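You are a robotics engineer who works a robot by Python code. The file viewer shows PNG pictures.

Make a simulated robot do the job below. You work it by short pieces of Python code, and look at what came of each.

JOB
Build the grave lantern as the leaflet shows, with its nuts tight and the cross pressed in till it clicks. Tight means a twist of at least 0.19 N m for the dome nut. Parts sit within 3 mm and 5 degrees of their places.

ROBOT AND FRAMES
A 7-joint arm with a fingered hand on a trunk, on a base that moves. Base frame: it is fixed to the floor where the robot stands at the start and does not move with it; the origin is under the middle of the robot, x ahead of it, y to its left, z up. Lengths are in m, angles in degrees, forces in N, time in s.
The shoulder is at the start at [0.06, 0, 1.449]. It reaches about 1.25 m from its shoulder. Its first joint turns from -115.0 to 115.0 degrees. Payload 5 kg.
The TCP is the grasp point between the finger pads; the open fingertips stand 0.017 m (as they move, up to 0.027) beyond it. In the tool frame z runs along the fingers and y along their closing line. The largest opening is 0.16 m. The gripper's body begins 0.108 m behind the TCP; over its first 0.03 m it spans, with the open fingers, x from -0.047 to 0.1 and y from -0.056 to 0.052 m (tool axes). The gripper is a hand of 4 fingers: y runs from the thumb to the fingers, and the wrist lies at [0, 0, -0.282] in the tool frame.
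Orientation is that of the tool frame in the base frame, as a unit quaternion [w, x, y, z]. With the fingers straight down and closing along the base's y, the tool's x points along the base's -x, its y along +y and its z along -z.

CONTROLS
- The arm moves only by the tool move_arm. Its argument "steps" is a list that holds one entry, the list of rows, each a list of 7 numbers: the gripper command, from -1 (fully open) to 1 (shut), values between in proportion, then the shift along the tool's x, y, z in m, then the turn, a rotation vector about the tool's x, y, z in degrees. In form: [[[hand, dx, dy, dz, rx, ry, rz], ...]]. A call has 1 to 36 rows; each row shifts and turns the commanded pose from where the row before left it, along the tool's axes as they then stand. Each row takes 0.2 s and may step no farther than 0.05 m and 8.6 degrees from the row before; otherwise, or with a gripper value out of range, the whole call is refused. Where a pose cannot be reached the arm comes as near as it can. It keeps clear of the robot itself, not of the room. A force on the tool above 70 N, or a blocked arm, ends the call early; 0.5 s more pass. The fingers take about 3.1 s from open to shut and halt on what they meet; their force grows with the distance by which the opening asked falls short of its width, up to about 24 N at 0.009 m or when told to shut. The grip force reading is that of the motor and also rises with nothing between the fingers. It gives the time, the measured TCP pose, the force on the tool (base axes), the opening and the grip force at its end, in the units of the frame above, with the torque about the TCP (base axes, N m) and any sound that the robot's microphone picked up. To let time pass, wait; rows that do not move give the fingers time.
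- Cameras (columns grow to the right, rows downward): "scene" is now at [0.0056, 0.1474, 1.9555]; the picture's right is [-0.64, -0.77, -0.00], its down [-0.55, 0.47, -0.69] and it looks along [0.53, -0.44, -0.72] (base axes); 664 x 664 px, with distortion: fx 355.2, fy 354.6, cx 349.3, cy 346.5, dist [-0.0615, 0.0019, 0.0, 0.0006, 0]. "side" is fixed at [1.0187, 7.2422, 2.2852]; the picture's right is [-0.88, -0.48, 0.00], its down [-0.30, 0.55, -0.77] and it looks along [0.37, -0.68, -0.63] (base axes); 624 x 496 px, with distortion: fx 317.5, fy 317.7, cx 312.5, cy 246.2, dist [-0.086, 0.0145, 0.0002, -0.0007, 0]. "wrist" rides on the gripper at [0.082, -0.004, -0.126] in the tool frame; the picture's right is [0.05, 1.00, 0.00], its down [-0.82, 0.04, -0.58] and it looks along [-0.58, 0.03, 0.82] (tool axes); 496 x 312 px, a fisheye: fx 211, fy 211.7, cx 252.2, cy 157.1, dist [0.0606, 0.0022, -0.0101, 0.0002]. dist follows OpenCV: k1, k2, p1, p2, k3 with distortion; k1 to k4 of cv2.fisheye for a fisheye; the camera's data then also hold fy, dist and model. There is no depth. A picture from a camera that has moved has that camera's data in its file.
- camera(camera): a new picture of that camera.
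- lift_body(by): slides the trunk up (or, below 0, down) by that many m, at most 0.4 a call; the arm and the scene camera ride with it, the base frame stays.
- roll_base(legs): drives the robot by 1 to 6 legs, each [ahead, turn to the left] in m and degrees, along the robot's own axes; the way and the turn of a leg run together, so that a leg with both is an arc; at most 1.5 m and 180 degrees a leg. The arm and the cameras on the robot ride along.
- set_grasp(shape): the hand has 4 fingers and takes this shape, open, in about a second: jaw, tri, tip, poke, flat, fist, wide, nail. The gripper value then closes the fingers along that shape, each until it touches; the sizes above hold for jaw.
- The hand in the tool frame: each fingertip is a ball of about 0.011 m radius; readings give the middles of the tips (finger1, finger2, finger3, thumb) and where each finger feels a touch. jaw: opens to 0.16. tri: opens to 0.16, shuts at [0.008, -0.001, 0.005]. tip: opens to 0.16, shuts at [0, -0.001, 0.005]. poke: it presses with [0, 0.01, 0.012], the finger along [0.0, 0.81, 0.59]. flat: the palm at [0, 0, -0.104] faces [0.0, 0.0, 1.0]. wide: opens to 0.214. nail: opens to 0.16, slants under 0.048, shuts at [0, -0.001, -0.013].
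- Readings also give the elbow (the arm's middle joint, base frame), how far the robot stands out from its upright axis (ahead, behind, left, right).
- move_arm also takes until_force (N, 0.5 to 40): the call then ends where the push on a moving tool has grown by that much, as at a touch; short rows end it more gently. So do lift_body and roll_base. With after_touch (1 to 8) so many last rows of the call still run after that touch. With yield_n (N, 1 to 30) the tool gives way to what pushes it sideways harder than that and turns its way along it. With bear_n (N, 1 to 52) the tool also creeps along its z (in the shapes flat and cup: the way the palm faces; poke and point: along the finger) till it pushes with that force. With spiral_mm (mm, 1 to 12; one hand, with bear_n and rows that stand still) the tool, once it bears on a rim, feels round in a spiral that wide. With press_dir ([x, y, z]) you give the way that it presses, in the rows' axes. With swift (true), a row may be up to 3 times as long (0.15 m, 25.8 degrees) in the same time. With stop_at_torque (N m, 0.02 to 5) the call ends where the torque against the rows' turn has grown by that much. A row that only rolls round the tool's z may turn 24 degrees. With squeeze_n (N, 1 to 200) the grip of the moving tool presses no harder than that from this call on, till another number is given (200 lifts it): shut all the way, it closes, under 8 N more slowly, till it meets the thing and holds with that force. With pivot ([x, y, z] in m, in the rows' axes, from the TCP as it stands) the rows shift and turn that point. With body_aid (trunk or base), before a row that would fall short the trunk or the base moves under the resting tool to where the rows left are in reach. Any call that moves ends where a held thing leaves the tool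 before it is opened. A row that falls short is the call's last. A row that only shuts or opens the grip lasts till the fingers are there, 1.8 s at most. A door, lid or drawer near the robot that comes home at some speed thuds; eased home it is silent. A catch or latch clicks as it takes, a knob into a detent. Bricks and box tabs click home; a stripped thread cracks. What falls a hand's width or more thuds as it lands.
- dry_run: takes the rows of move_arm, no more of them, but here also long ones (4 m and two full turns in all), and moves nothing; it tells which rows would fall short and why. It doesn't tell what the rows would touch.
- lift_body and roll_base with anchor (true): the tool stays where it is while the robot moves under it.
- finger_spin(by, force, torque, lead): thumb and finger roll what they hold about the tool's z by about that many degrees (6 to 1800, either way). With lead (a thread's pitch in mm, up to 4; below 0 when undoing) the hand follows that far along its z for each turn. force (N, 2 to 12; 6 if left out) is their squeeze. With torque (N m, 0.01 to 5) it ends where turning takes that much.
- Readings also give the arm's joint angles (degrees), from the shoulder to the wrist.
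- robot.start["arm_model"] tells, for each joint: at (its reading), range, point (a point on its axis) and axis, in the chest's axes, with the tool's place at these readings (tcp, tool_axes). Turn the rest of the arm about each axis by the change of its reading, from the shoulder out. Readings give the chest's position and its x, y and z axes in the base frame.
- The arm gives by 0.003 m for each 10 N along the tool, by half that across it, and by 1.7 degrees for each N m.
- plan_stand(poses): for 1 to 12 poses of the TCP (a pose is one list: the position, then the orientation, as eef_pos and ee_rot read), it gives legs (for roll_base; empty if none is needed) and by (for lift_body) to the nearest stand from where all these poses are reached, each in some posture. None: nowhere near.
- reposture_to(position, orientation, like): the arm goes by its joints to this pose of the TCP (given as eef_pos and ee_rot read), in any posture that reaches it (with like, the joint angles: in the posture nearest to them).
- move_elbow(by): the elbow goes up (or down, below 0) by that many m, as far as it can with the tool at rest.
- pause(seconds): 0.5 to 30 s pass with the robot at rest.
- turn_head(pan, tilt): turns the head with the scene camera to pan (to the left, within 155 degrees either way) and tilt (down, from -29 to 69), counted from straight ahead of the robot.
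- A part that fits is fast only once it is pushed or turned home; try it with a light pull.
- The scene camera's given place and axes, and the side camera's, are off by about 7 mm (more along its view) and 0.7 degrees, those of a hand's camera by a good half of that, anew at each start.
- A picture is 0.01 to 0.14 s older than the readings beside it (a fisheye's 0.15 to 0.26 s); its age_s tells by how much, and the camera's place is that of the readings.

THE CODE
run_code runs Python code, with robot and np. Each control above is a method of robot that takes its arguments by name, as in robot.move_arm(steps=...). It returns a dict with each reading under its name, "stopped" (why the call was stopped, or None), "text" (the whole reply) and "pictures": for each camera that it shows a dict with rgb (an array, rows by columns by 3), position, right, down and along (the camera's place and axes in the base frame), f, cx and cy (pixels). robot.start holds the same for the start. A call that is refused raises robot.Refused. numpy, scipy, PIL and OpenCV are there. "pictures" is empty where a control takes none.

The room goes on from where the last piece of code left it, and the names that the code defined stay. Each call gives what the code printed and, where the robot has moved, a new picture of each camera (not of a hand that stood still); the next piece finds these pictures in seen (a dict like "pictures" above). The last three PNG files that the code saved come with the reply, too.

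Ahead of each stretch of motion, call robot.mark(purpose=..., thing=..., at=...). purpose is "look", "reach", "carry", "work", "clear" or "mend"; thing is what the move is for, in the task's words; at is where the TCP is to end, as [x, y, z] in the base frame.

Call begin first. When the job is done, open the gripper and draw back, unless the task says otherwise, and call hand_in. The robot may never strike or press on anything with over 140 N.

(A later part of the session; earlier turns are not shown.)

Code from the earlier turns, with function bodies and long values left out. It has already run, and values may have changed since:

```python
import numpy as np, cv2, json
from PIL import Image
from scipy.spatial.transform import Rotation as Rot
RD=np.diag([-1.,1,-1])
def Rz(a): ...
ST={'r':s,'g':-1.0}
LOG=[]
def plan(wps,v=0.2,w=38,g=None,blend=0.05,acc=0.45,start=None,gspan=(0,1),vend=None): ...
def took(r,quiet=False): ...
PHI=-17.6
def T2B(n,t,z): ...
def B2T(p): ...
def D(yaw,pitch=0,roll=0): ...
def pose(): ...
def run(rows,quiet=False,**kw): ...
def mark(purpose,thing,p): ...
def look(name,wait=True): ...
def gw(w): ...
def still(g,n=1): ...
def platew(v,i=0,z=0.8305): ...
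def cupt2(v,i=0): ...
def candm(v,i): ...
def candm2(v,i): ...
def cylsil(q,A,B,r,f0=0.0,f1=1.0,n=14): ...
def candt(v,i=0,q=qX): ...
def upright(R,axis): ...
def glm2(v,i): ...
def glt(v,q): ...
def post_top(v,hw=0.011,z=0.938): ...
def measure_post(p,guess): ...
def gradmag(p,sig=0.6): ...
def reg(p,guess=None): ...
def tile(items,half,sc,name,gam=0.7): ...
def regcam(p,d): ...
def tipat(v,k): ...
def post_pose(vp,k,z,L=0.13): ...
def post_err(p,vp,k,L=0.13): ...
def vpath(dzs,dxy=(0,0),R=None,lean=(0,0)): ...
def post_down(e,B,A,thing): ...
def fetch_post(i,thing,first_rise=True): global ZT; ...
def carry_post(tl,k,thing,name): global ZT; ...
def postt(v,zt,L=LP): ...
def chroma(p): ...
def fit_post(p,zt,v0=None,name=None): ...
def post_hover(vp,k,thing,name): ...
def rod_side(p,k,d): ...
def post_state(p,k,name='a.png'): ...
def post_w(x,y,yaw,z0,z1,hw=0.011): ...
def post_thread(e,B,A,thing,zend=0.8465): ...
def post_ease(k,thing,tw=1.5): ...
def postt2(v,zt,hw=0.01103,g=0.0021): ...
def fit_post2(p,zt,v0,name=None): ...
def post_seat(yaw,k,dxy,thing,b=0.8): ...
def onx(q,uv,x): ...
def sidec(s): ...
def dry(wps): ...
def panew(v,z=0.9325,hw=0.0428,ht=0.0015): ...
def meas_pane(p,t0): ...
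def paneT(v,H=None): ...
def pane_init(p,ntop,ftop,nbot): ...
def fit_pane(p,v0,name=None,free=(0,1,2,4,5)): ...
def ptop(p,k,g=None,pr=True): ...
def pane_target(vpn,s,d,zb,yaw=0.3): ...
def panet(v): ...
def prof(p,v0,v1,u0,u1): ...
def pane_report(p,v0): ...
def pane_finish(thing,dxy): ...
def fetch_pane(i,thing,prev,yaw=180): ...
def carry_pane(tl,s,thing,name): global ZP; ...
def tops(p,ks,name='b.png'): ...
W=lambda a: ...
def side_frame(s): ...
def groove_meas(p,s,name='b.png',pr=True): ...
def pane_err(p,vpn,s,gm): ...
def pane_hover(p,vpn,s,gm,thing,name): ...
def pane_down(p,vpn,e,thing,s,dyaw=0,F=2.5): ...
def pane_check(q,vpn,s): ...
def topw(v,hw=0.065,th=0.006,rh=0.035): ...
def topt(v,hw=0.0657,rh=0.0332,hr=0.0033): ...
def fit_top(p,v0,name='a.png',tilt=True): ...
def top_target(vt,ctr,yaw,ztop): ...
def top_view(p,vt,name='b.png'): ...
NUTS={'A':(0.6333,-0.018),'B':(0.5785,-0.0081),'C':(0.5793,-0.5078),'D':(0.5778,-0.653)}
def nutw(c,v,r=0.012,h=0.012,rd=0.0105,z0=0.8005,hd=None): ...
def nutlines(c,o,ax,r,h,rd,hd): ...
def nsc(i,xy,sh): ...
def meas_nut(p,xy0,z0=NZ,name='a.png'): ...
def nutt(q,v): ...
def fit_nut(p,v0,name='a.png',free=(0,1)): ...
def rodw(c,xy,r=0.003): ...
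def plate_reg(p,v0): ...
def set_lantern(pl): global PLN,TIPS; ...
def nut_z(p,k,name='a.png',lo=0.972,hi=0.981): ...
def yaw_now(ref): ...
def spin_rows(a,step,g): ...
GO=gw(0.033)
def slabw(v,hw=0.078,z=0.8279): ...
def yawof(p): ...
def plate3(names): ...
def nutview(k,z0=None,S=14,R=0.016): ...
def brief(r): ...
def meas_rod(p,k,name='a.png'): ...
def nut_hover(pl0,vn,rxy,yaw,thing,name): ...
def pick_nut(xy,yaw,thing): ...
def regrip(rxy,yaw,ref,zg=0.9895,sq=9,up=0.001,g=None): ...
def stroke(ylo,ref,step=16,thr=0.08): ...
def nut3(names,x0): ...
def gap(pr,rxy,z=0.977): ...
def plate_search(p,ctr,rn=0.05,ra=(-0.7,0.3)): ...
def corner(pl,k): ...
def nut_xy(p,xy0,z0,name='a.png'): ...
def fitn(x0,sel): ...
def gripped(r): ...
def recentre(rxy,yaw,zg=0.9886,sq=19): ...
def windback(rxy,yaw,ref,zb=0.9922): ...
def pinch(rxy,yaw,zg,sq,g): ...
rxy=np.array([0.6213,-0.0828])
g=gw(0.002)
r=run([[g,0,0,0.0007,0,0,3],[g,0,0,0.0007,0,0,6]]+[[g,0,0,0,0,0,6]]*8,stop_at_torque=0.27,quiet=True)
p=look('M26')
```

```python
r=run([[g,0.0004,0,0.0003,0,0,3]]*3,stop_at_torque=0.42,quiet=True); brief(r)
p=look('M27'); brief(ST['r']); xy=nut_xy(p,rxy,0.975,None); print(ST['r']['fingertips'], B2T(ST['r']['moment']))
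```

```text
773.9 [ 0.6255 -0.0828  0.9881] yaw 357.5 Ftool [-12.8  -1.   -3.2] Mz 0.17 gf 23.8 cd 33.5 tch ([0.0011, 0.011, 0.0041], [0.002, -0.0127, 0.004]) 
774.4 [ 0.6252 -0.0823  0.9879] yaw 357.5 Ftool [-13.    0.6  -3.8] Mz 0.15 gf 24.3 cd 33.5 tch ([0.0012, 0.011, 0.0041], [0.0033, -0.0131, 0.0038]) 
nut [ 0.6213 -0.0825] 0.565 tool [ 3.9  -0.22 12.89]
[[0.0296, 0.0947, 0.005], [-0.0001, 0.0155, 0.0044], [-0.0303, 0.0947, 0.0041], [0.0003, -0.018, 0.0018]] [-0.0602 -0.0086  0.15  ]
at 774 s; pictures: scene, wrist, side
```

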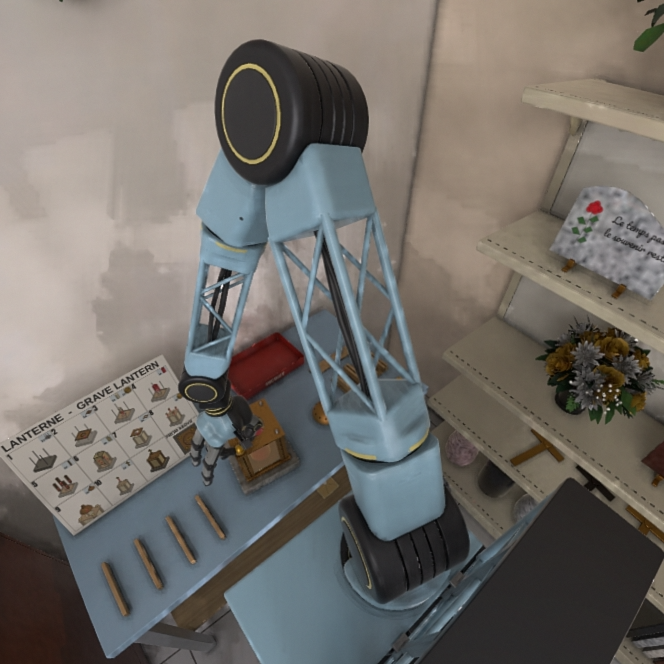

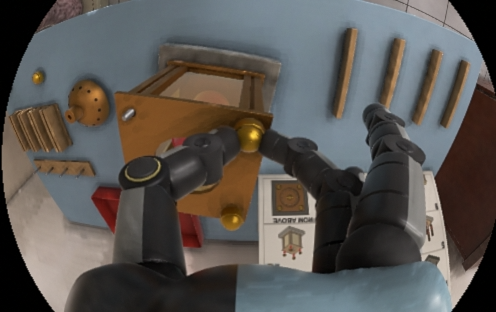

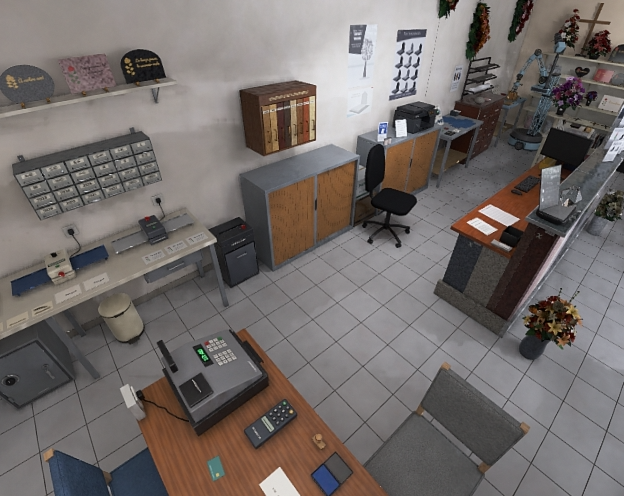

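```python
r=run([[g,-0.0003,0,0,0,0,2.5]]*2,stop_at_torque=0.25,quiet=True); brief(r)
p=look('M28'); brief(ST['r']); xy=nut_xy(p,rxy,0.975,None); print(ST['r']['fingertips'], B2T(ST['r']['moment']))
```

```text
775.2 [ 0.6259 -0.0826  0.9878] yaw 352.6 Ftool [-10.6   0.2  -5.7] Mz 0.2 gf 23.7 cd 33.5 tch ([0.0012, 0.0096, 0.0041], [0.0026, -0.0127, 0.0038]) 
775.7 [ 0.6262 -0.0832  0.9878] yaw 352.7 Ftool [-11.4   0.1  -5.1] Mz 0.26 gf 23.7 cd 33.5 tch ([0.0009, 0.01, 0.0041], [0.003, -0.0128, 0.004]) 
nut [ 0.6211 -0.0828] 0.523 tool [ 5.15 -0.23 12.79]
[[0.0296, 0.0947, 0.005], [-0.0001, 0.0155, 0.0044], [-0.0303, 0.0947, 0.0041], [0.0003, -0.018, 0.0018]] [-0.0918 -0.0081  0.26  ]
at 776 s; pictures: scene, wrist, side
```

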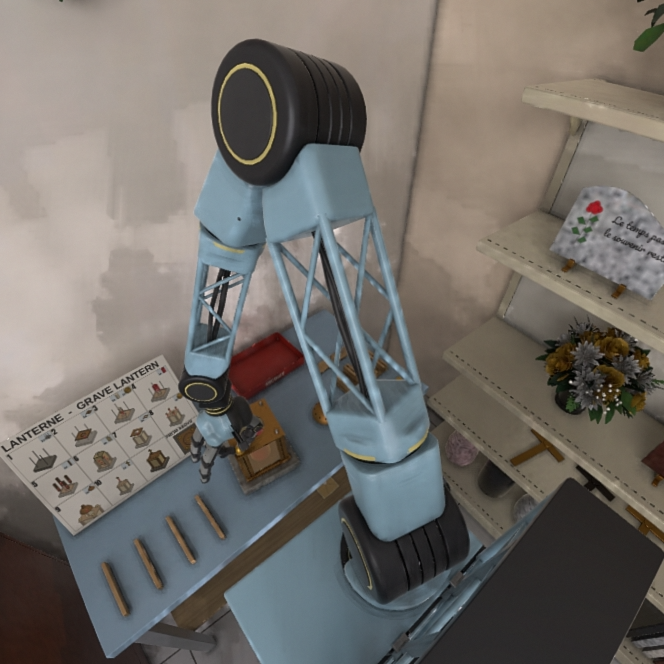

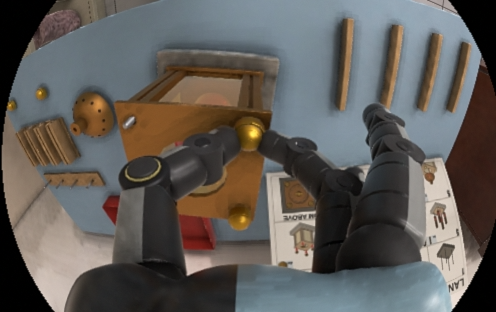

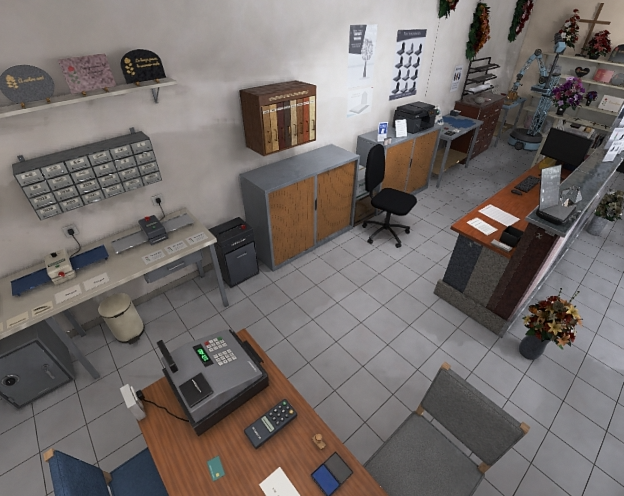

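```python
def release_up(thing,h=0.04):
    p0,R0=pose(); mark('clear',thing,p0+[0,0,h])
    F=R0.T@np.array(ST['r']['contact_force']); d=np.clip(F,-12,12)/3500.
    return run([[gw(0.024),float(d[0]),float(d[1]),float(min(d[2],0)-0.001),0,0,0]]+still(gw(0.034)),quiet=True)
r=release_up('dome nut 2'); brief(r)
def yawq(q):
    R=Rot.from_quat([q[1],q[2],q[3],q[0]]).as_matrix(); return Rot.from_matrix(Rz(-PHI)@R@RD).as_euler('ZYX',degrees=True).round(0)
for r in LOG:
    e=B2T(r['eef_pos'])
    if e[1]<-0.45: print(r['time_s'],e.round(3),yawq(r['ee_rot']),'elbow',B2T(r['elbow']).round(3),r['joint angles'])
print(NUTS)
```

```text
777.4 [ 0.6239 -0.0847  0.988 ] yaw 352.4 Ftool [ 0.4 -0.5 -0.8] Mz 0.0 gf 0.1 cd 58.0 tch None 
19.8 [ 0.218 -0.675  1.04 ] [17.  0.  0.] elbow [ 0.273 -0.533  1.761] [75.9, 46.9, -11.0, 121.4, 33.6, 14.6, 133.3]
23.0 [ 0.218 -0.675  1.04 ] [17.  0.  0.] elbow [ 0.294 -0.404  1.689] [63.3, 28.8, -26.2, 123.2, 23.1, 32.7, 143.1]
64.2 [ 0.799 -0.501  1.028] [-90.   0.  -0.] elbow [ 0.452 -0.42   1.608] [47.4, 43.6, 27.6, 97.7, -26.7, 45.5, -10.5]
64.7 [ 0.8   -0.501  1.028] [-90.  -0.  -0.] elbow [ 0.452 -0.42   1.608] [47.5, 43.6, 27.6, 97.7, -26.7, 45.4, -10.5]
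68.1 [ 0.881 -0.662  0.964] [180.  -4.  -0.] elbow [ 0.563 -0.43   1.464] [35.7, 62.3, 4.3, 61.2, -6.8, 60.0, 57.3]
68.6 [ 0.881 -0.662  0.964] [180.  -4.  -0.] elbow [ 0.563 -0.43   1.464] [35.7, 62.3, 4.4, 61.2, -6.8, 60.0, 57.3]
70.9 [ 0.869 -0.66   0.824] [-180.   -3.    0.] elbow [ 0.58  -0.451  1.39 ] [36.5, 71.4, 4.6, 62.0, -8.2, 48.8, 57.4]
71.4 [ 0.869 -0.66   0.825] [-180.   -3.    0.] elbow [ 0.58  -0.451  1.39 ] [36.5, 71.4, 4.6, 62.1, -8.3, 48.8, 57.4]
75.7 [ 0.94  -0.66   0.874] [-90.   0.  -0.] elbow [ 0.57  -0.471  1.364] [40.8, 75.1, 22.2, 49.7, -25.1, 59.2, -24.3]
76.2 [ 0.94  -0.66   0.874] [-90.   0.  -0.] elbow [ 0.569 -0.47   1.36 ] [40.8, 75.1, 22.2, 49.7, -25.1, 59.1, -24.3]
77.8 [ 0.942 -0.661  0.823] [-90.  -0.   0.] elbow [ 0.578 -0.477  1.321] [40.6, 79.9, 23.0, 46.7, -27.2, 57.1, -23.9]
79.1 [ 0.942 -0.661  0.823] [-90.  -0.   0.] elbow [ 0.578 -0.477  1.321] [40.6, 79.8, 23.0, 46.8, -27.2, 57.0, -23.9]
79.6 [ 0.942 -0.661  0.823] [-90.  -0.   0.] elbow [ 0.578 -0.477  1.321] [40.6, 79.8, 23.0, 46.8, -27.2, 57.0, -23.9]
80.3 [ 0.942 -0.661  0.824] [-90.  -0.   0.] elbow [ 0.578 -0.477  1.321] [40.6, 79.8, 23.0, 46.9, -27.2, 57.0, -23.9]
125.7 [ 0.94  -0.575  0.935] [-90.  -0.  -0.] elbow [ 0.566 -0.437  1.453] [37.4, 64.2, 20.1, 64.8, -22.4, 54.6, -17.6]
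126.2 [ 0.94  -0.575  0.935] [-90.  -0.  -0.] elbow [ 0.567 -0.436  1.452] [37.4, 64.2, 20.1, 64.9, -22.4, 54.5, -17.6]
127.6 [ 0.937 -0.572  0.881] [-90.  -0.  -0.] elbow [ 0.577 -0.44   1.421] [36.8, 67.8, 19.0, 64.6, -22.9, 51.1, -17.8]
128.7 [ 0.937 -0.572  0.881] [-90.  -0.  -0.] elbow [ 0.577 -0.44   1.421] [36.8, 67.8, 19.0, 64.7, -22.9, 51.1, -17.8]
147.7 [ 0.81  -0.473  0.971] [-90.  -0.  -0.] elbow [ 0.495 -0.4    1.587] [40.3, 46.2, 20.6, 99.0, -24.1, 39.3, -10.0]
148.2 [ 0.81  -0.473  0.972] [-90.  -0.  -0.] elbow [ 0.496 -0.402  1.586] [40.3, 46.2, 20.6, 99.0, -24.2, 39.2, -9.9]
149.9 [ 0.808 -0.474  0.93 ] [-90.   0.   0.] elbow [ 0.51  -0.414  1.563] [40.2, 50.0, 20.1, 98.6, -26.1, 36.1, -8.8]
150.4 [ 0.808 -0.474  0.93 ] [-90.   0.   0.] elbow [ 0.51  -0.414  1.563] [40.2, 50.0, 20.0, 98.6, -26.1, 36.1, -8.8]
151.8 [ 0.808 -0.476  0.929] [-90.   0.   0.] elbow [ 0.506 -0.414  1.559] [40.2, 50.0, 20.0, 98.6, -26.1, 36.0, -8.8]
180.6 [ 0.806 -0.536  0.967] [-90.  -0.   0.] elbow [ 0.484 -0.434  1.566] [44.8, 49.2, 21.6, 93.9, -24.9, 41.7, -14.4]
181.1 [ 0.806 -0.536  0.967] [-90.  -0.   0.] elbow [ 0.484 -0.434  1.566] [44.8, 49.2, 21.5, 93.9, -24.9, 41.6, -14.4]
182.4 [ 0.807 -0.533  0.93 ] [-90.  -0.   0.] elbow [ 0.496 -0.443  1.544] [44.5, 52.2, 21.4, 93.5, -27.1, 39.5, -12.7]
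182.9 [ 0.807 -0.533  0.931] [-90.  -0.   0.] elbow [ 0.495 -0.441  1.547] [44.5, 52.1, 21.4, 93.5, -27.1, 39.4, -12.7]
184.6 [ 0.807 -0.535  0.93 ] [-90.  -0.   0.] elbow [ 0.494 -0.445  1.546] [44.6, 52.2, 21.3, 93.5, -27.1, 39.4, -12.7]
220.4 [ 0.806 -0.596  0.966] [-90.   0.  -0.] elbow [ 0.474 -0.469  1.54 ] [49.3, 52.7, 24.0, 87.1, -26.6, 46.1, -18.2]
220.9 [ 0.806 -0.595  0.966] [-90.   0.  -0.] elbow [ 0.472 -0.465  1.544] [49.3, 52.7, 23.9, 87.2, -26.6, 46.0, -18.2]
222.2 [ 0.81  -0.594  0.931] [-90.   0.  -0.] elbow [ 0.486 -0.472  1.521] [48.2, 55.4, 22.6, 86.7, -27.3, 43.6, -17.6]
222.7 [ 0.809 -0.594  0.931] [-90.   0.  -0.] elbow [ 0.486 -0.472  1.521] [48.3, 55.4, 22.6, 86.7, -27.3, 43.5, -17.6]
224.4 [ 0.809 -0.595  0.93 ] [-90.   0.  -0.] elbow [ 0.485 -0.474  1.521] [48.4, 55.5, 22.6, 86.7, -27.3, 43.5, -17.7]
248.8 [ 0.807 -0.653  0.967] [-90.  -0.  -0.] elbow [ 0.463 -0.497  1.516] [52.7, 56.3, 26.0, 80.1, -28.4, 50.3, -21.9]
249.3 [ 0.807 -0.653  0.967] [-90.  -0.  -0.] elbow [ 0.463 -0.497  1.516] [52.7, 56.2, 26.0, 80.1, -28.4, 50.2, -21.9]
250.5 [ 0.809 -0.655  0.93 ] [-90.   0.   0.] elbow [ 0.47  -0.508  1.489] [53.1, 59.6, 26.3, 79.2, -30.3, 48.3, -21.2]
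251.0 [ 0.809 -0.655  0.93 ] [-90.   0.   0.] elbow [ 0.469 -0.51   1.492] [53.1, 59.6, 26.3, 79.2, -30.3, 48.2, -21.2]
252.8 [ 0.809 -0.654  0.929] [-90.   0.   0.] elbow [ 0.467 -0.508  1.49 ] [53.0, 59.6, 26.2, 79.3, -30.3, 48.1, -21.1]
278.2 [ 0.691 -0.646  0.965] [-180.    0.    0.] elbow [ 0.452 -0.442  1.588] [47.7, 46.0, 6.8, 97.2, -8.0, 37.3, 50.3]
278.8 [ 0.691 -0.647  0.965] [-180.    0.    0.] elbow [ 0.452 -0.442  1.588] [47.7, 45.9, 6.8, 97.2, -8.0, 37.3, 50.3]
280.2 [ 0.692 -0.648  0.926] [-180.    0.    0.] elbow [ 0.46  -0.455  1.559] [47.5, 49.5, 6.6, 96.3, -8.9, 34.7, 51.0]
280.7 [ 0.692 -0.648  0.925] [-180.    0.    0.] elbow [ 0.464 -0.457  1.558] [47.5, 49.5, 6.6, 96.3, -8.8, 34.6, 51.0]
282.2 [ 0.692 -0.648  0.924] [-180.    0.    0.] elbow [ 0.464 -0.457  1.558] [47.5, 49.5, 6.6, 96.5, -8.8, 34.5, 51.0]
308.9 [ 0.693 -0.599  0.96 ] [-180.   -0.   -0.] elbow [ 0.443 -0.44   1.598] [49.2, 44.7, 12.7, 102.4, -15.7, 34.9, 59.5]
309.4 [ 0.693 -0.599  0.96 ] [-180.   -0.   -0.] elbow [ 0.446 -0.439  1.596] [49.2, 44.6, 12.6, 102.5, -15.7, 34.8, 59.5]
310.8 [ 0.693 -0.596  0.927] [-180.   -0.   -0.] elbow [ 0.458 -0.448  1.577] [48.1, 47.5, 11.3, 102.4, -16.0, 31.8, 60.0]
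311.3 [ 0.692 -0.595  0.925] [-180.   -0.   -0.] elbow [ 0.456 -0.448  1.576] [48.1, 47.6, 11.3, 102.4, -16.0, 31.7, 60.0]
313.0 [ 0.692 -0.595  0.924] [-180.    0.   -0.] elbow [ 0.457 -0.448  1.576] [48.2, 47.6, 11.4, 102.4, -15.8, 31.7, 60.0]
334.9 [ 0.693 -0.506  0.96 ] [0. 0. 0.] elbow [ 0.35  -0.534  1.556] [70.9, 52.9, 49.5, 111.9, -58.3, 45.1, -79.7]
335.4 [ 0.693 -0.506  0.96 ] [0. 0. 0.] elbow [ 0.35  -0.534  1.556] [70.9, 52.9, 49.5, 112.0, -58.4, 45.1, -79.6]
336.9 [ 0.693 -0.503  0.926] [ 0.  0. -0.] elbow [ 0.365 -0.545  1.535] [68.8, 55.5, 46.7, 111.8, -62.6, 42.9, -76.7]
337.4 [ 0.693 -0.503  0.926] [ 0.  0. -0.] elbow [ 0.365 -0.545  1.535] [68.8, 55.5, 46.7, 111.8, -62.6, 42.8, -76.7]
338.5 [ 0.693 -0.503  0.926] [ 0.  0. -0.] elbow [ 0.365 -0.545  1.535] [68.8, 55.5, 46.7, 111.8, -62.6, 42.8, -76.7]
359.5 [ 0.692 -0.555  0.96 ] [ 0. -0.  0.] elbow [ 0.35  -0.535  1.549] [70.7, 52.6, 45.7, 107.3, -53.4, 44.6, -88.3]
360.0 [ 0.692 -0.555  0.96 ] [ 0. -0.  0.] elbow [ 0.345 -0.534  1.556] [70.7, 52.6, 45.7, 107.3, -53.5, 44.6, -88.2]
361.5 [ 0.692 -0.553  0.926] [0. 0. 0.] elbow [ 0.366 -0.541  1.531] [68.8, 55.2, 43.2, 106.8, -56.5, 42.7, -85.9]
362.0 [ 0.693 -0.553  0.924] [0. 0. 0.] elbow [ 0.366 -0.541  1.531] [68.8, 55.3, 43.2, 106.8, -56.5, 42.7, -85.9]
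363.1 [ 0.693 -0.553  0.924] [0. 0. 0.] elbow [ 0.366 -0.541  1.531] [68.8, 55.3, 43.2, 106.8, -56.5, 42.7, -85.9]
{'A': (0.6333, -0.018), 'B': (0.5785, -0.0081), 'C': (0.5793, -0.5078), 'D': (0.5778, -0.653)}
at 777 s; pictures: scene, wrist, side
```

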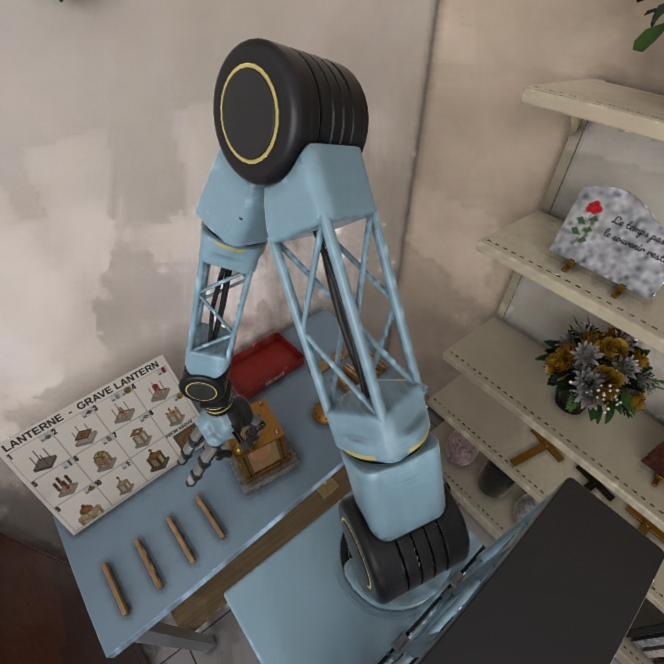

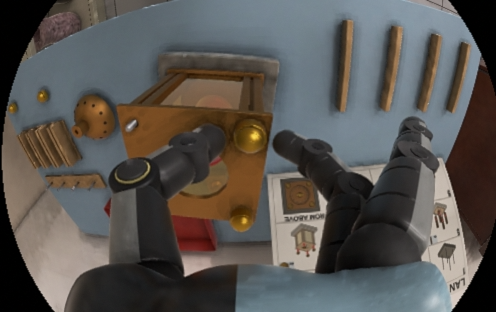

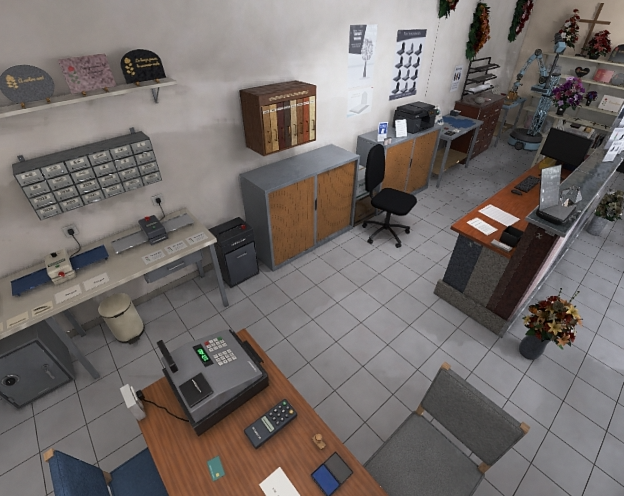

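```python
pl,s=plate_reg(look('M29',wait=False),PLN); print(pl); set_lantern((pl+PLN)/2)
rxy=corner(PLN,'BL')+[-0.0005,-0.0004]; print(rxy)
p0,R0=pose(); mark('reach','dome nut 1',T2B(*rxy,0.988)); Rt=D(345)
r=run(plan([(p0+[0,0,0.04],R0),(T2B(*rxy,1.03),Rt),(T2B(*rxy,1.014),Rt)],v=0.12,blend=[0.014,0.014],g=GO,acc=0.3),quiet=True); brief(r)
p=look('M30'); xy=nut_xy(p,rxy,0.975)
```

```text
[ 0.663  -0.1407 -0.1682]
[ 0.7196 -0.1006]
779.6 [ 0.7219 -0.0998  1.0157] yaw 344.9 Ftool [-0.3 -0.5  0.7] Mz -0.01 gf 0.0 cd 55.0 tch None 
nut [ 0.7204 -0.0997] 0.82 tool [ 0.83 -0.07 40.44]
at 780 s; pictures: scene, wrist, side, a.png
```

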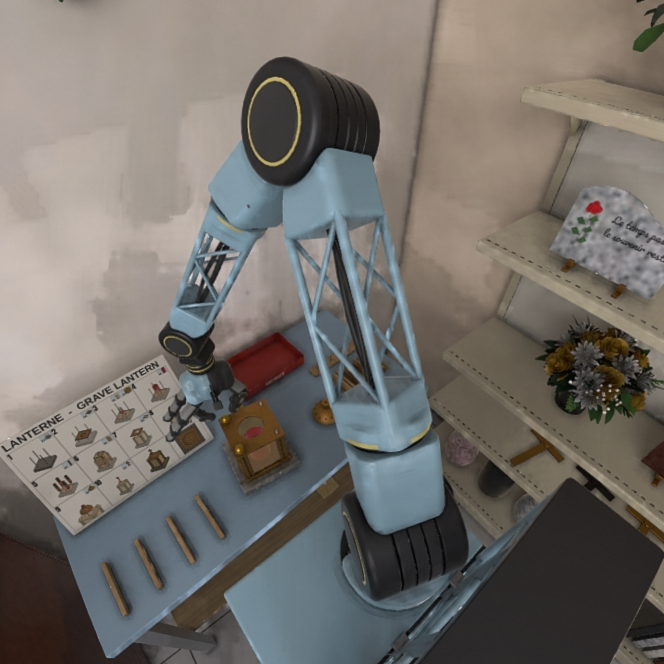

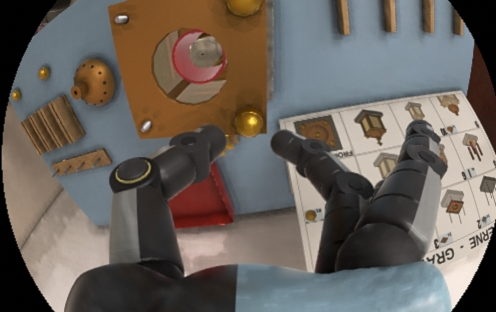

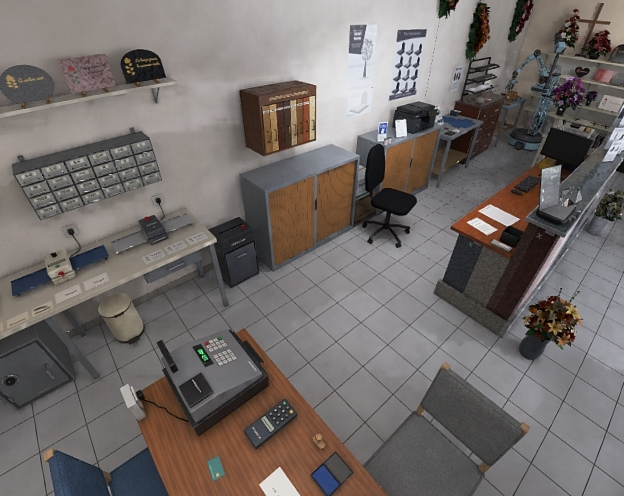

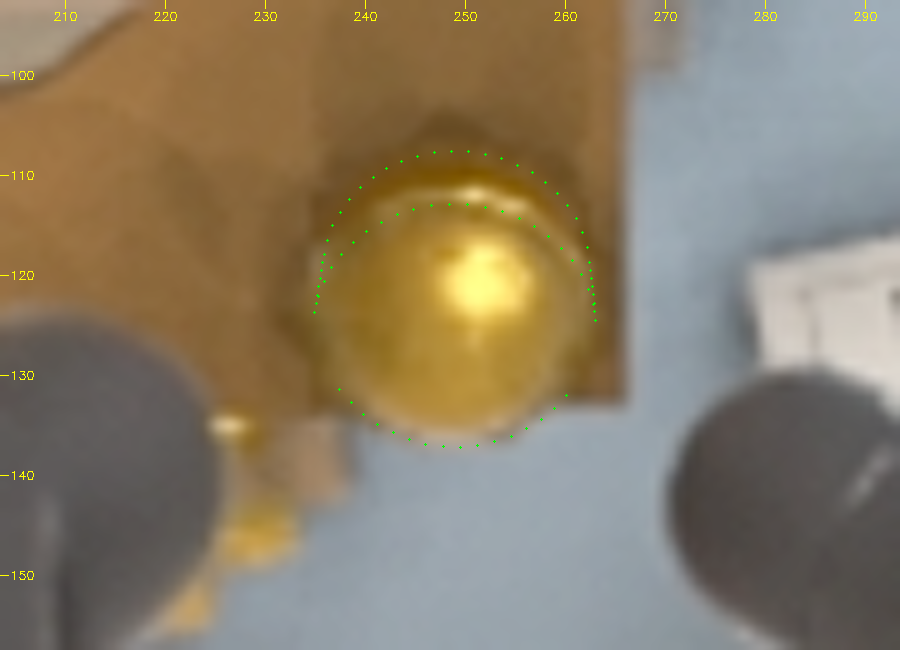

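```python
def firm_pinch(rxy,name,z0=0.975):
    p=look(name); xy=nut_xy(p,rxy,z0,None); tl=p['tR'].T@(T2B(*xy,z0)-p['tp']); dz=float(np.clip(p['tp'][2]-0.9882,-0.001,0.005))
    g=gw(0.002); n=1 if dz<0.002 else 2
    r=run([[gw(0.027),float(tl[0])/n,float(tl[1]-0.0002)/n,dz/n,0,0,0]]*n+still(g),squeeze_n=24,quiet=True); brief(r); return r,xy
def firm_twist(r,thr=0.26,n=9,step=5):
    g=ST['g']; F=pose()[1].T@np.array(r['contact_force']); dz=float(np.clip((6+F[2])/2500.,0,0.003))
    thr_=float(np.clip(thr-r['moment'][2],0.1,0.35))
    r=run([[g,0,0,dz/2,0,0,0],[g,0,0,dz/2,0,0,step/2]]+[[g,0,0,0,0,0,step]]*n,stop_at_torque=thr_,quiet=True); brief(r); return r
rxy=xy.copy(); pt=T2B(*rxy,0.9895)
run(plan([(pt+[0,0,0.008],Rt),(pt,Rt)],v=0.05,acc=0.12,w=5,blend=0.004,g=gw(0.031)),quiet=True); brief(ST['r'])
mark('work','dome nut 1',T2B(*rxy,0.988))
r,xy=firm_pinch(rxy,'M31')
if gripped(r): r=firm_twist(r)
p=look('M32'); brief(ST['r']); xy=nut_xy(p,rxy,0.975)
```

```text
781.8 [ 0.7199 -0.1009  0.988 ] yaw 344.9 Ftool [ 0.5 -0.2 -0.8] Mz -0.02 gf 0.1 cd 55.5 tch None 
nut [ 0.7199 -0.1005] 0.824 tool [-0.3  -0.16 13.75]
783.8 [ 0.7197 -0.1005  0.9881] yaw 344.8 Ftool [ 1.4  1.6 -1.2] Mz -0.08 gf 24.2 cd 35.3 tch ([0.0001, 0.012, 0.0051], [-0.0022, -0.0133, 0.0041]) 
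786.9 [ 0.7201 -0.1004  0.9866] yaw 297.5 Ftool [-0.3 -1.9 -7.7] Mz 0.15 gf 24.2 cd 34.5 tch ([-0.0019, 0.0103, 0.0056], [0.0007, -0.0135, 0.0029]) 
787.4 [ 0.7197 -0.0996  0.9873] yaw 297.6 Ftool [  2.9  -1.3 -16.9] Mz 0.21 gf 24.1 cd 32.7 tch ([-0.0001, 0.0116, 0.005], [0.0016, -0.0126, 0.0041]) 
nut [ 0.7196 -0.1001] 0.637 tool [-0.44 -0.25 12.29]
at 787 s; pictures: scene, wrist, side, a.png
```

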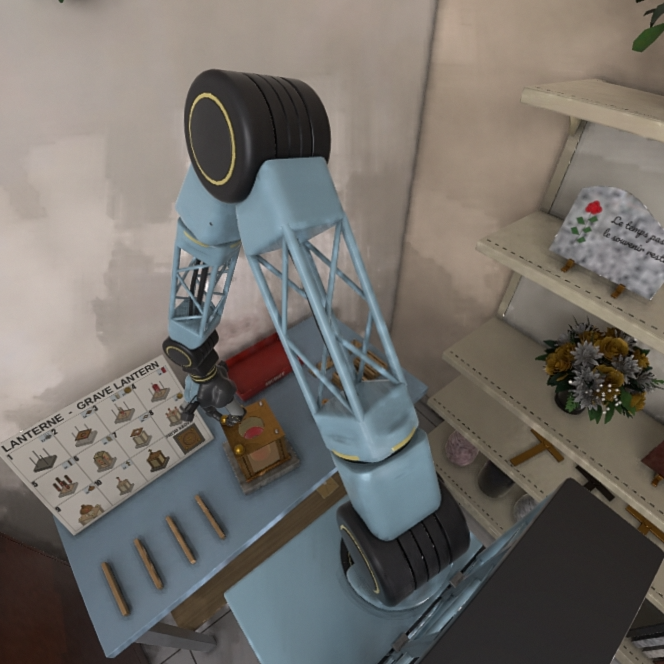

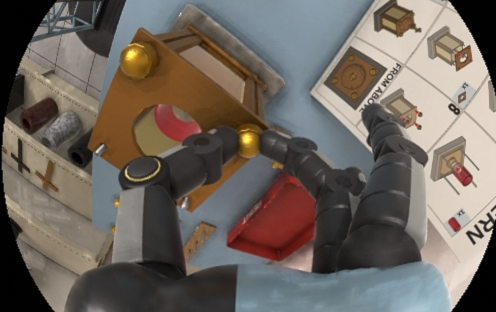

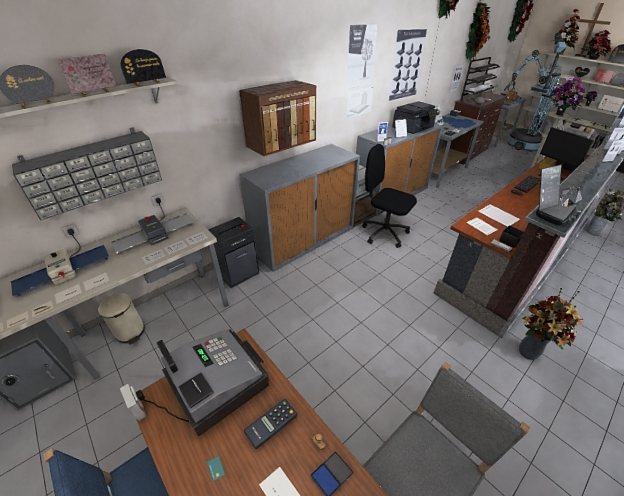

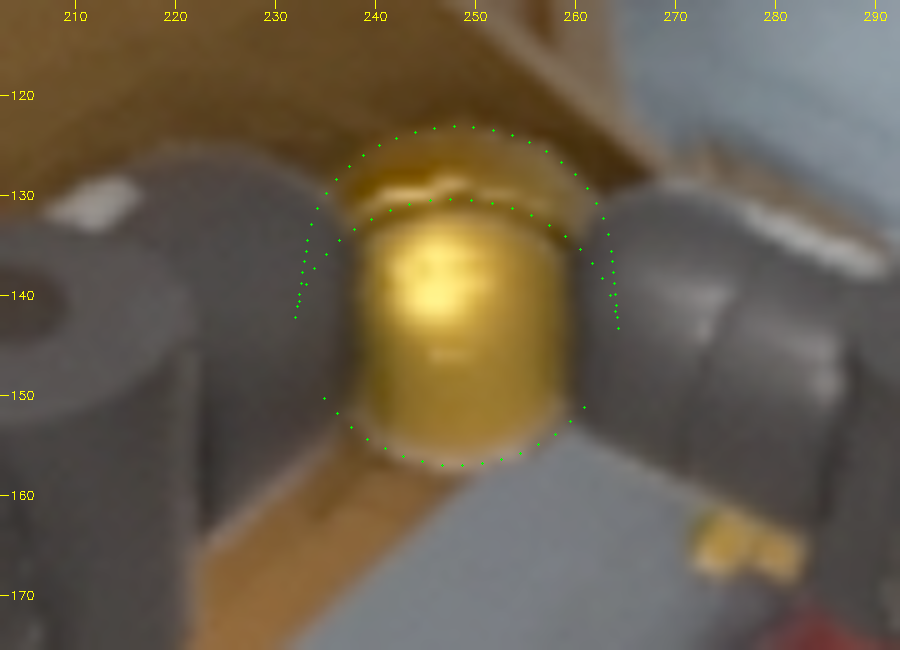

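```python
print(ST['r']['mean force'],ST['r']['fingertips'])
g=ST['g']; up=-0.001 if ST['r']['mean force'][2]>11 else 0
r=run([[g,0,0,up,0,0,2.5]]+[[g,0,0,0,0,0,4]]*10,stop_at_torque=0.11,quiet=True); brief(r)
p=look('M33'); brief(ST['r']); print(ST['r']['mean force'],ST['r']['fingertips']); xy=nut_xy(p,rxy,0.975,None)
```

```text
[-0.19, 0.31, 6.45] [[0.0309, 0.0942, 0.0043], [-0.0005, 0.0153, 0.0051], [-0.0302, 0.095, 0.0039], [0.0, -0.0174, 0.0021]]
789.5 [ 0.7207 -0.1001  0.9875] yaw 282.2 Ftool [-0.1 -0.8 -1.3] Mz 0.2 gf 23.5 cd 32.7 tch ([-0.0006, 0.0124, 0.0055], [0.0007, -0.013, 0.0043]) stopped in row 5: the torque grew by the amount asked; the commanded pose is now the measured one
790.0 [ 0.7206 -0.1001  0.9876] yaw 282.3 Ftool [-0.4  0.1 -1.8] Mz 0.19 gf 24.0 cd 32.7 tch ([-0.001, 0.0116, 0.0046], [0.0013, -0.013, 0.0037]) 
[0.2, -0.09, 1.39] [[0.0309, 0.0942, 0.0043], [-0.0005, 0.0153, 0.0051], [-0.0302, 0.095, 0.0039], [0.0, -0.0174, 0.0021]]
nut [ 0.7202 -0.1004] 0.542 tool [-0.31 -0.37 12.6 ]
at 790 s; pictures: scene, wrist, side
```

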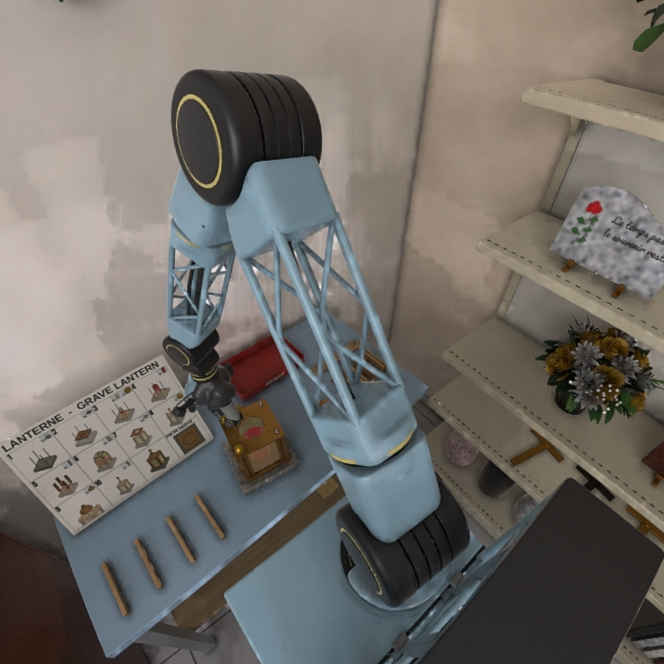

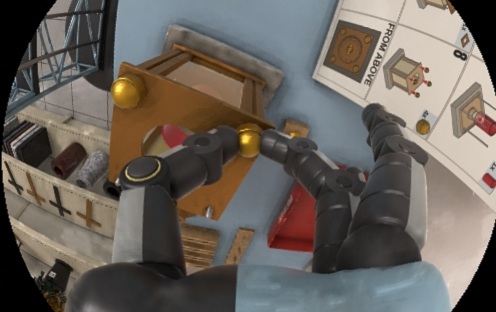

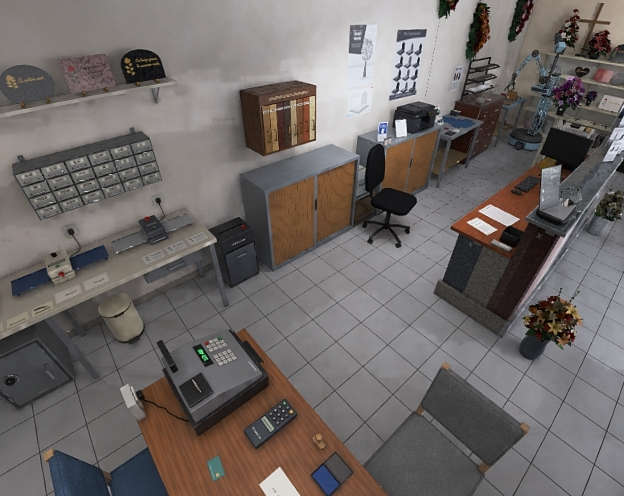

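```python
r=run([[g,0,0,0.0007,0,0,2],[g,0,0,0.0007,0,0,4]]+[[g,0,0,0,0,0,4]]*4+[[g,0,0,0,0,0,2]],stop_at_torque=0.25,quiet=True); brief(r)
p=look('M34'); brief(ST['r']); print(ST['r']['mean force'],ST['r']['fingertips']); xy=nut_xy(p,rxy,0.975,None)
```

```text
791.7 [ 0.7217 -0.0959  0.9871] yaw 258.4 Ftool [ 8.9  0.1 -2.2] Mz 0.16 gf 23.8 cd 32.7 tch ([-0.0022, 0.0122, 0.0057], [-0.0012, -0.0112, 0.0043]) 
792.2 [ 0.7213 -0.0953  0.9869] yaw 258.4 Ftool [10.9 -0.5 -3.7] Mz 0.17 gf 24.3 cd 32.7 tch ([-0.0016, 0.0105, 0.0052], [-0.0002, -0.0107, 0.004]) 
[4.66, 9.36, 3.75] [[0.0309, 0.0942, 0.0043], [-0.0005, 0.0153, 0.0051], [-0.0302, 0.095, 0.0039], [0.0, -0.0174, 0.0021]]
nut [ 0.7193 -0.0999] 0.447 tool [-4.88 -1.02 11.92]
at 792 s; pictures: scene, wrist, side
```

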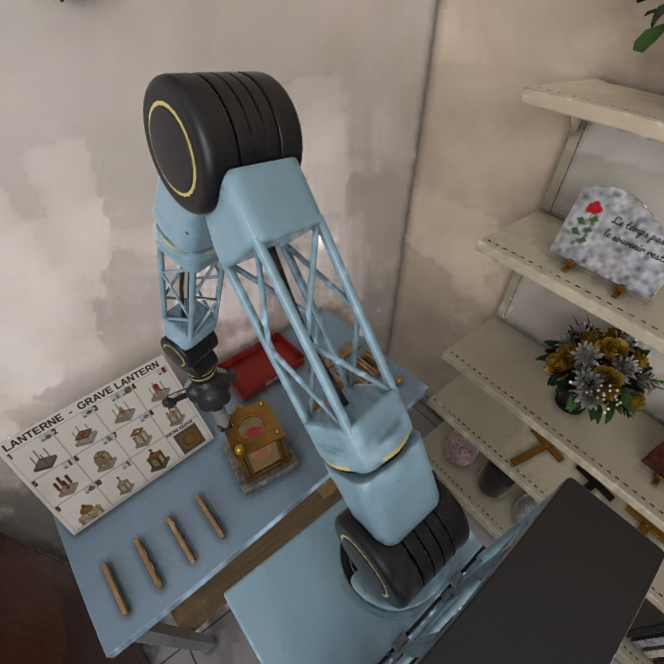

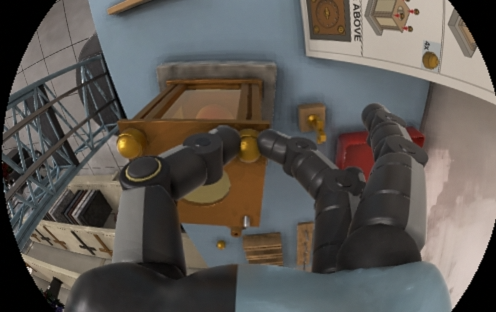

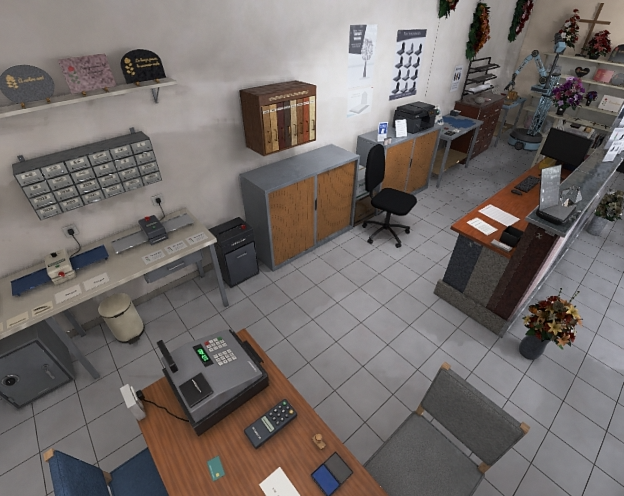

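```python
r=release_up('dome nut 1'); brief(r)
p0,R0=pose(); mark('reach','dome nut 1',T2B(0.7196,-0.1002,0.988))
r=run(plan([(T2B(0.7196,-0.1002,1.028),D(258))],v=0.1,acc=0.3),quiet=True); brief(r)
r=took(robot.set_grasp(shape='tri'),True); ST['g']=-1; print(r['fingertips'],r['width'])
r=run(still(gw(0.036)),quiet=True); print(r['fingertips'],r['width'])
p=look('M35'); print(ST['r']['fingertips'],ST['r']['width']); xy=nut_xy(p,[0.7196,-0.1002],0.975,None)
Image.fromarray(cv2.resize((255*(p['rgb']/255.)**0.7).astype(np.uint8),None,fx=2.5,fy=2.5,interpolation=cv2.INTER_CUBIC)).save('a.png')
```

```text
793.8 [ 0.7208 -0.0964  0.9884] yaw 258.1 Ftool [-0.3 -0.3 -0.9] Mz 0.03 gf 0.1 cd 57.5 tch None 
795.1 [ 0.7201 -0.1006  1.0282] yaw 258.0 Ftool [ 1.   0.6 -0.1] Mz 0.0 gf 0.1 cd 57.5 tch None 
[[0.0301, 0.0897, 0.0059], [0.0001, 0.0894, 0.0075], [-0.0295, 0.1247, -0.0148], [0.0001, -0.0904, 0.005]] 0.1594
[[0.0293, 0.0275, 0.0063], [0.0003, 0.0269, 0.0062], [-0.0298, 0.1222, -0.0116], [0.0005, -0.0291, 0.0038]] 0.0344
[[0.0298, 0.0275, 0.0066], [-0.0002, 0.028, 0.0066], [-0.0294, 0.1252, -0.0153], [0.0005, -0.0291, 0.0038]] 0.0347
nut [ 0.7208 -0.1011] 0.448 tool [ 0.28  0.38 52.63]
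at 800 s; pictures: scene, wrist, side, a.png
```

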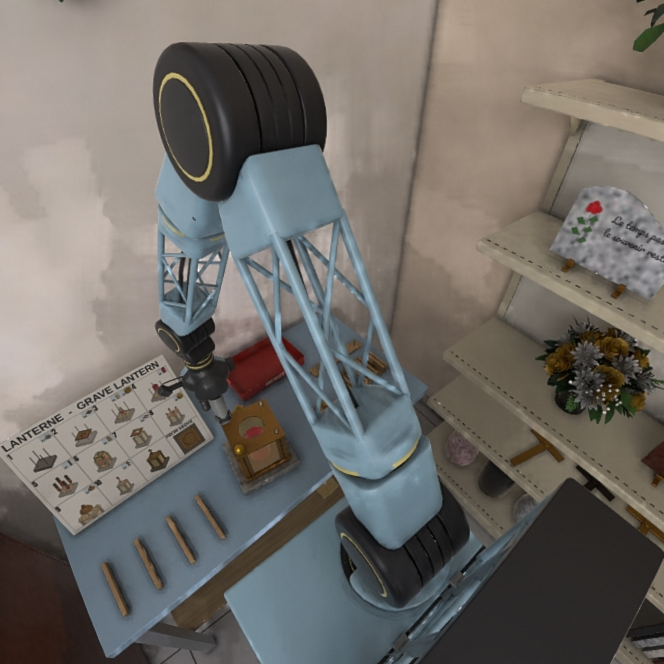

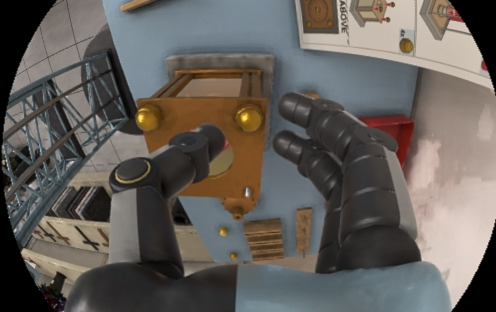

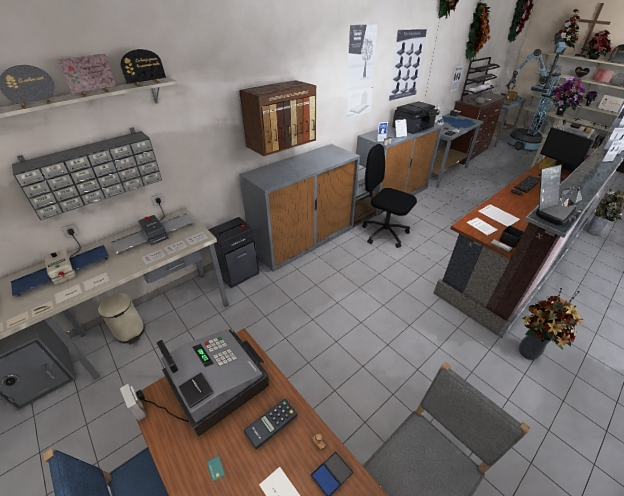

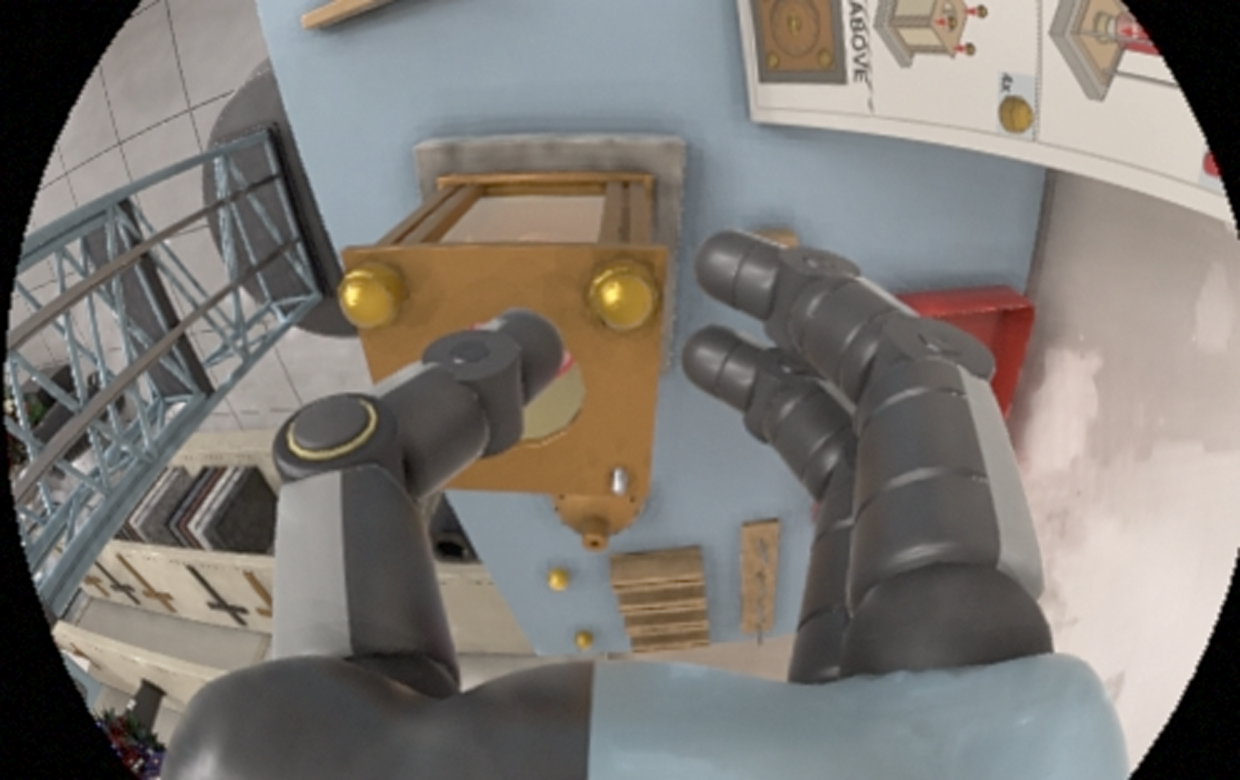

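```python
def brief3(r):
    p,R=pose(); F=R.T@np.array(r.get('mean force') or r['contact_force']); f=(np.array(r['fingertips'])*1e3).round(1)
    t=r.get('touch'); t=t and [None if x is None else (np.array(x)*1e3).round(1).tolist() for x in t]
    print(r['time_s'],B2T(p).round(4),'yaw %.1f'%yaw_now(300),'Ftool',F.round(1),'Mtool',(R.T@np.array(r['moment'])).round(2),'gf',r['gripper_force'],r['stopped'] or '','\n    tips',f[[0,1,3]].tolist(),'tch',t)
rxy=np.array([0.7200,-0.1005]); Rt=D(258); C3=0.0105
pt=T2B(*rxy,0.9892)-Rt@np.array([C3,0,0])
run(plan([(pt+[0,0,0.016],Rt),(pt,Rt)],v=0.06,acc=0.14,w=5,blend=0.008,g=gw(0.030)),quiet=True); brief3(ST['r'])
p=look('M36'); xy=nut_xy(p,rxy,0.975,'b.png'); tl=p['tR'].T@(T2B(*xy,0.975)-p['tp'])
mark('work','dome nut 1',pt)
dz=float(np.clip(p['tp'][2]-0.9885,-0.001,0.002))
r=run([[gw(0.026),float(tl[0]-C3),float(tl[1]),dz,0,0,0]]+still(1),squeeze_n=10,quiet=True); brief3(r)
p=look('M37'); brief3(ST['r']); xy=nut_xy(p,rxy,0.975)
```

```text
801.4 [ 0.7179 -0.1106  0.9888] yaw 258.0 Ftool [ 0.3 -0.3  0.3] Mtool [ 0.06 -0.01 -0.01] gf 0.0  
    tips [[30.7, 26.1, 5.2], [-0.2, 25.9, 5.4], [0.6, -28.5, 4.2]] tch None
nut [ 0.7201 -0.1001] 0.471 tool [10.32  0.15 13.46]
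803.6 [ 0.7179 -0.1103  0.9884] yaw 258.0 Ftool [-0.   0.1  0.6] Mtool [-0.02 -0.01 -0.02] gf 4.0  
    tips [[30.3, 10.1, 5.4], [-0.2, 20.8, 5.9], [-1.5, -22.6, 4.5]] tch None
804.1 [ 0.7175 -0.1102  0.988 ] yaw 258.0 Ftool [0.4 0.2 0. ] Mtool [ 0.    0.01 -0.01] gf 5.9  
    tips [[30.1, 7.9, 4.8], [0.5, 19.2, 6.0], [-0.3, -19.7, 3.2]] tch [[20.8, 6.4, 4.5], [4.8, 10.6, 6.0], None, [6.0, -10.5, 4.3]]
nut [ 0.7204 -0.0995] 0.462 tool [11.05  0.56 12.98]
at 804 s; pictures: scene, wrist, side, b.png, a.png
```

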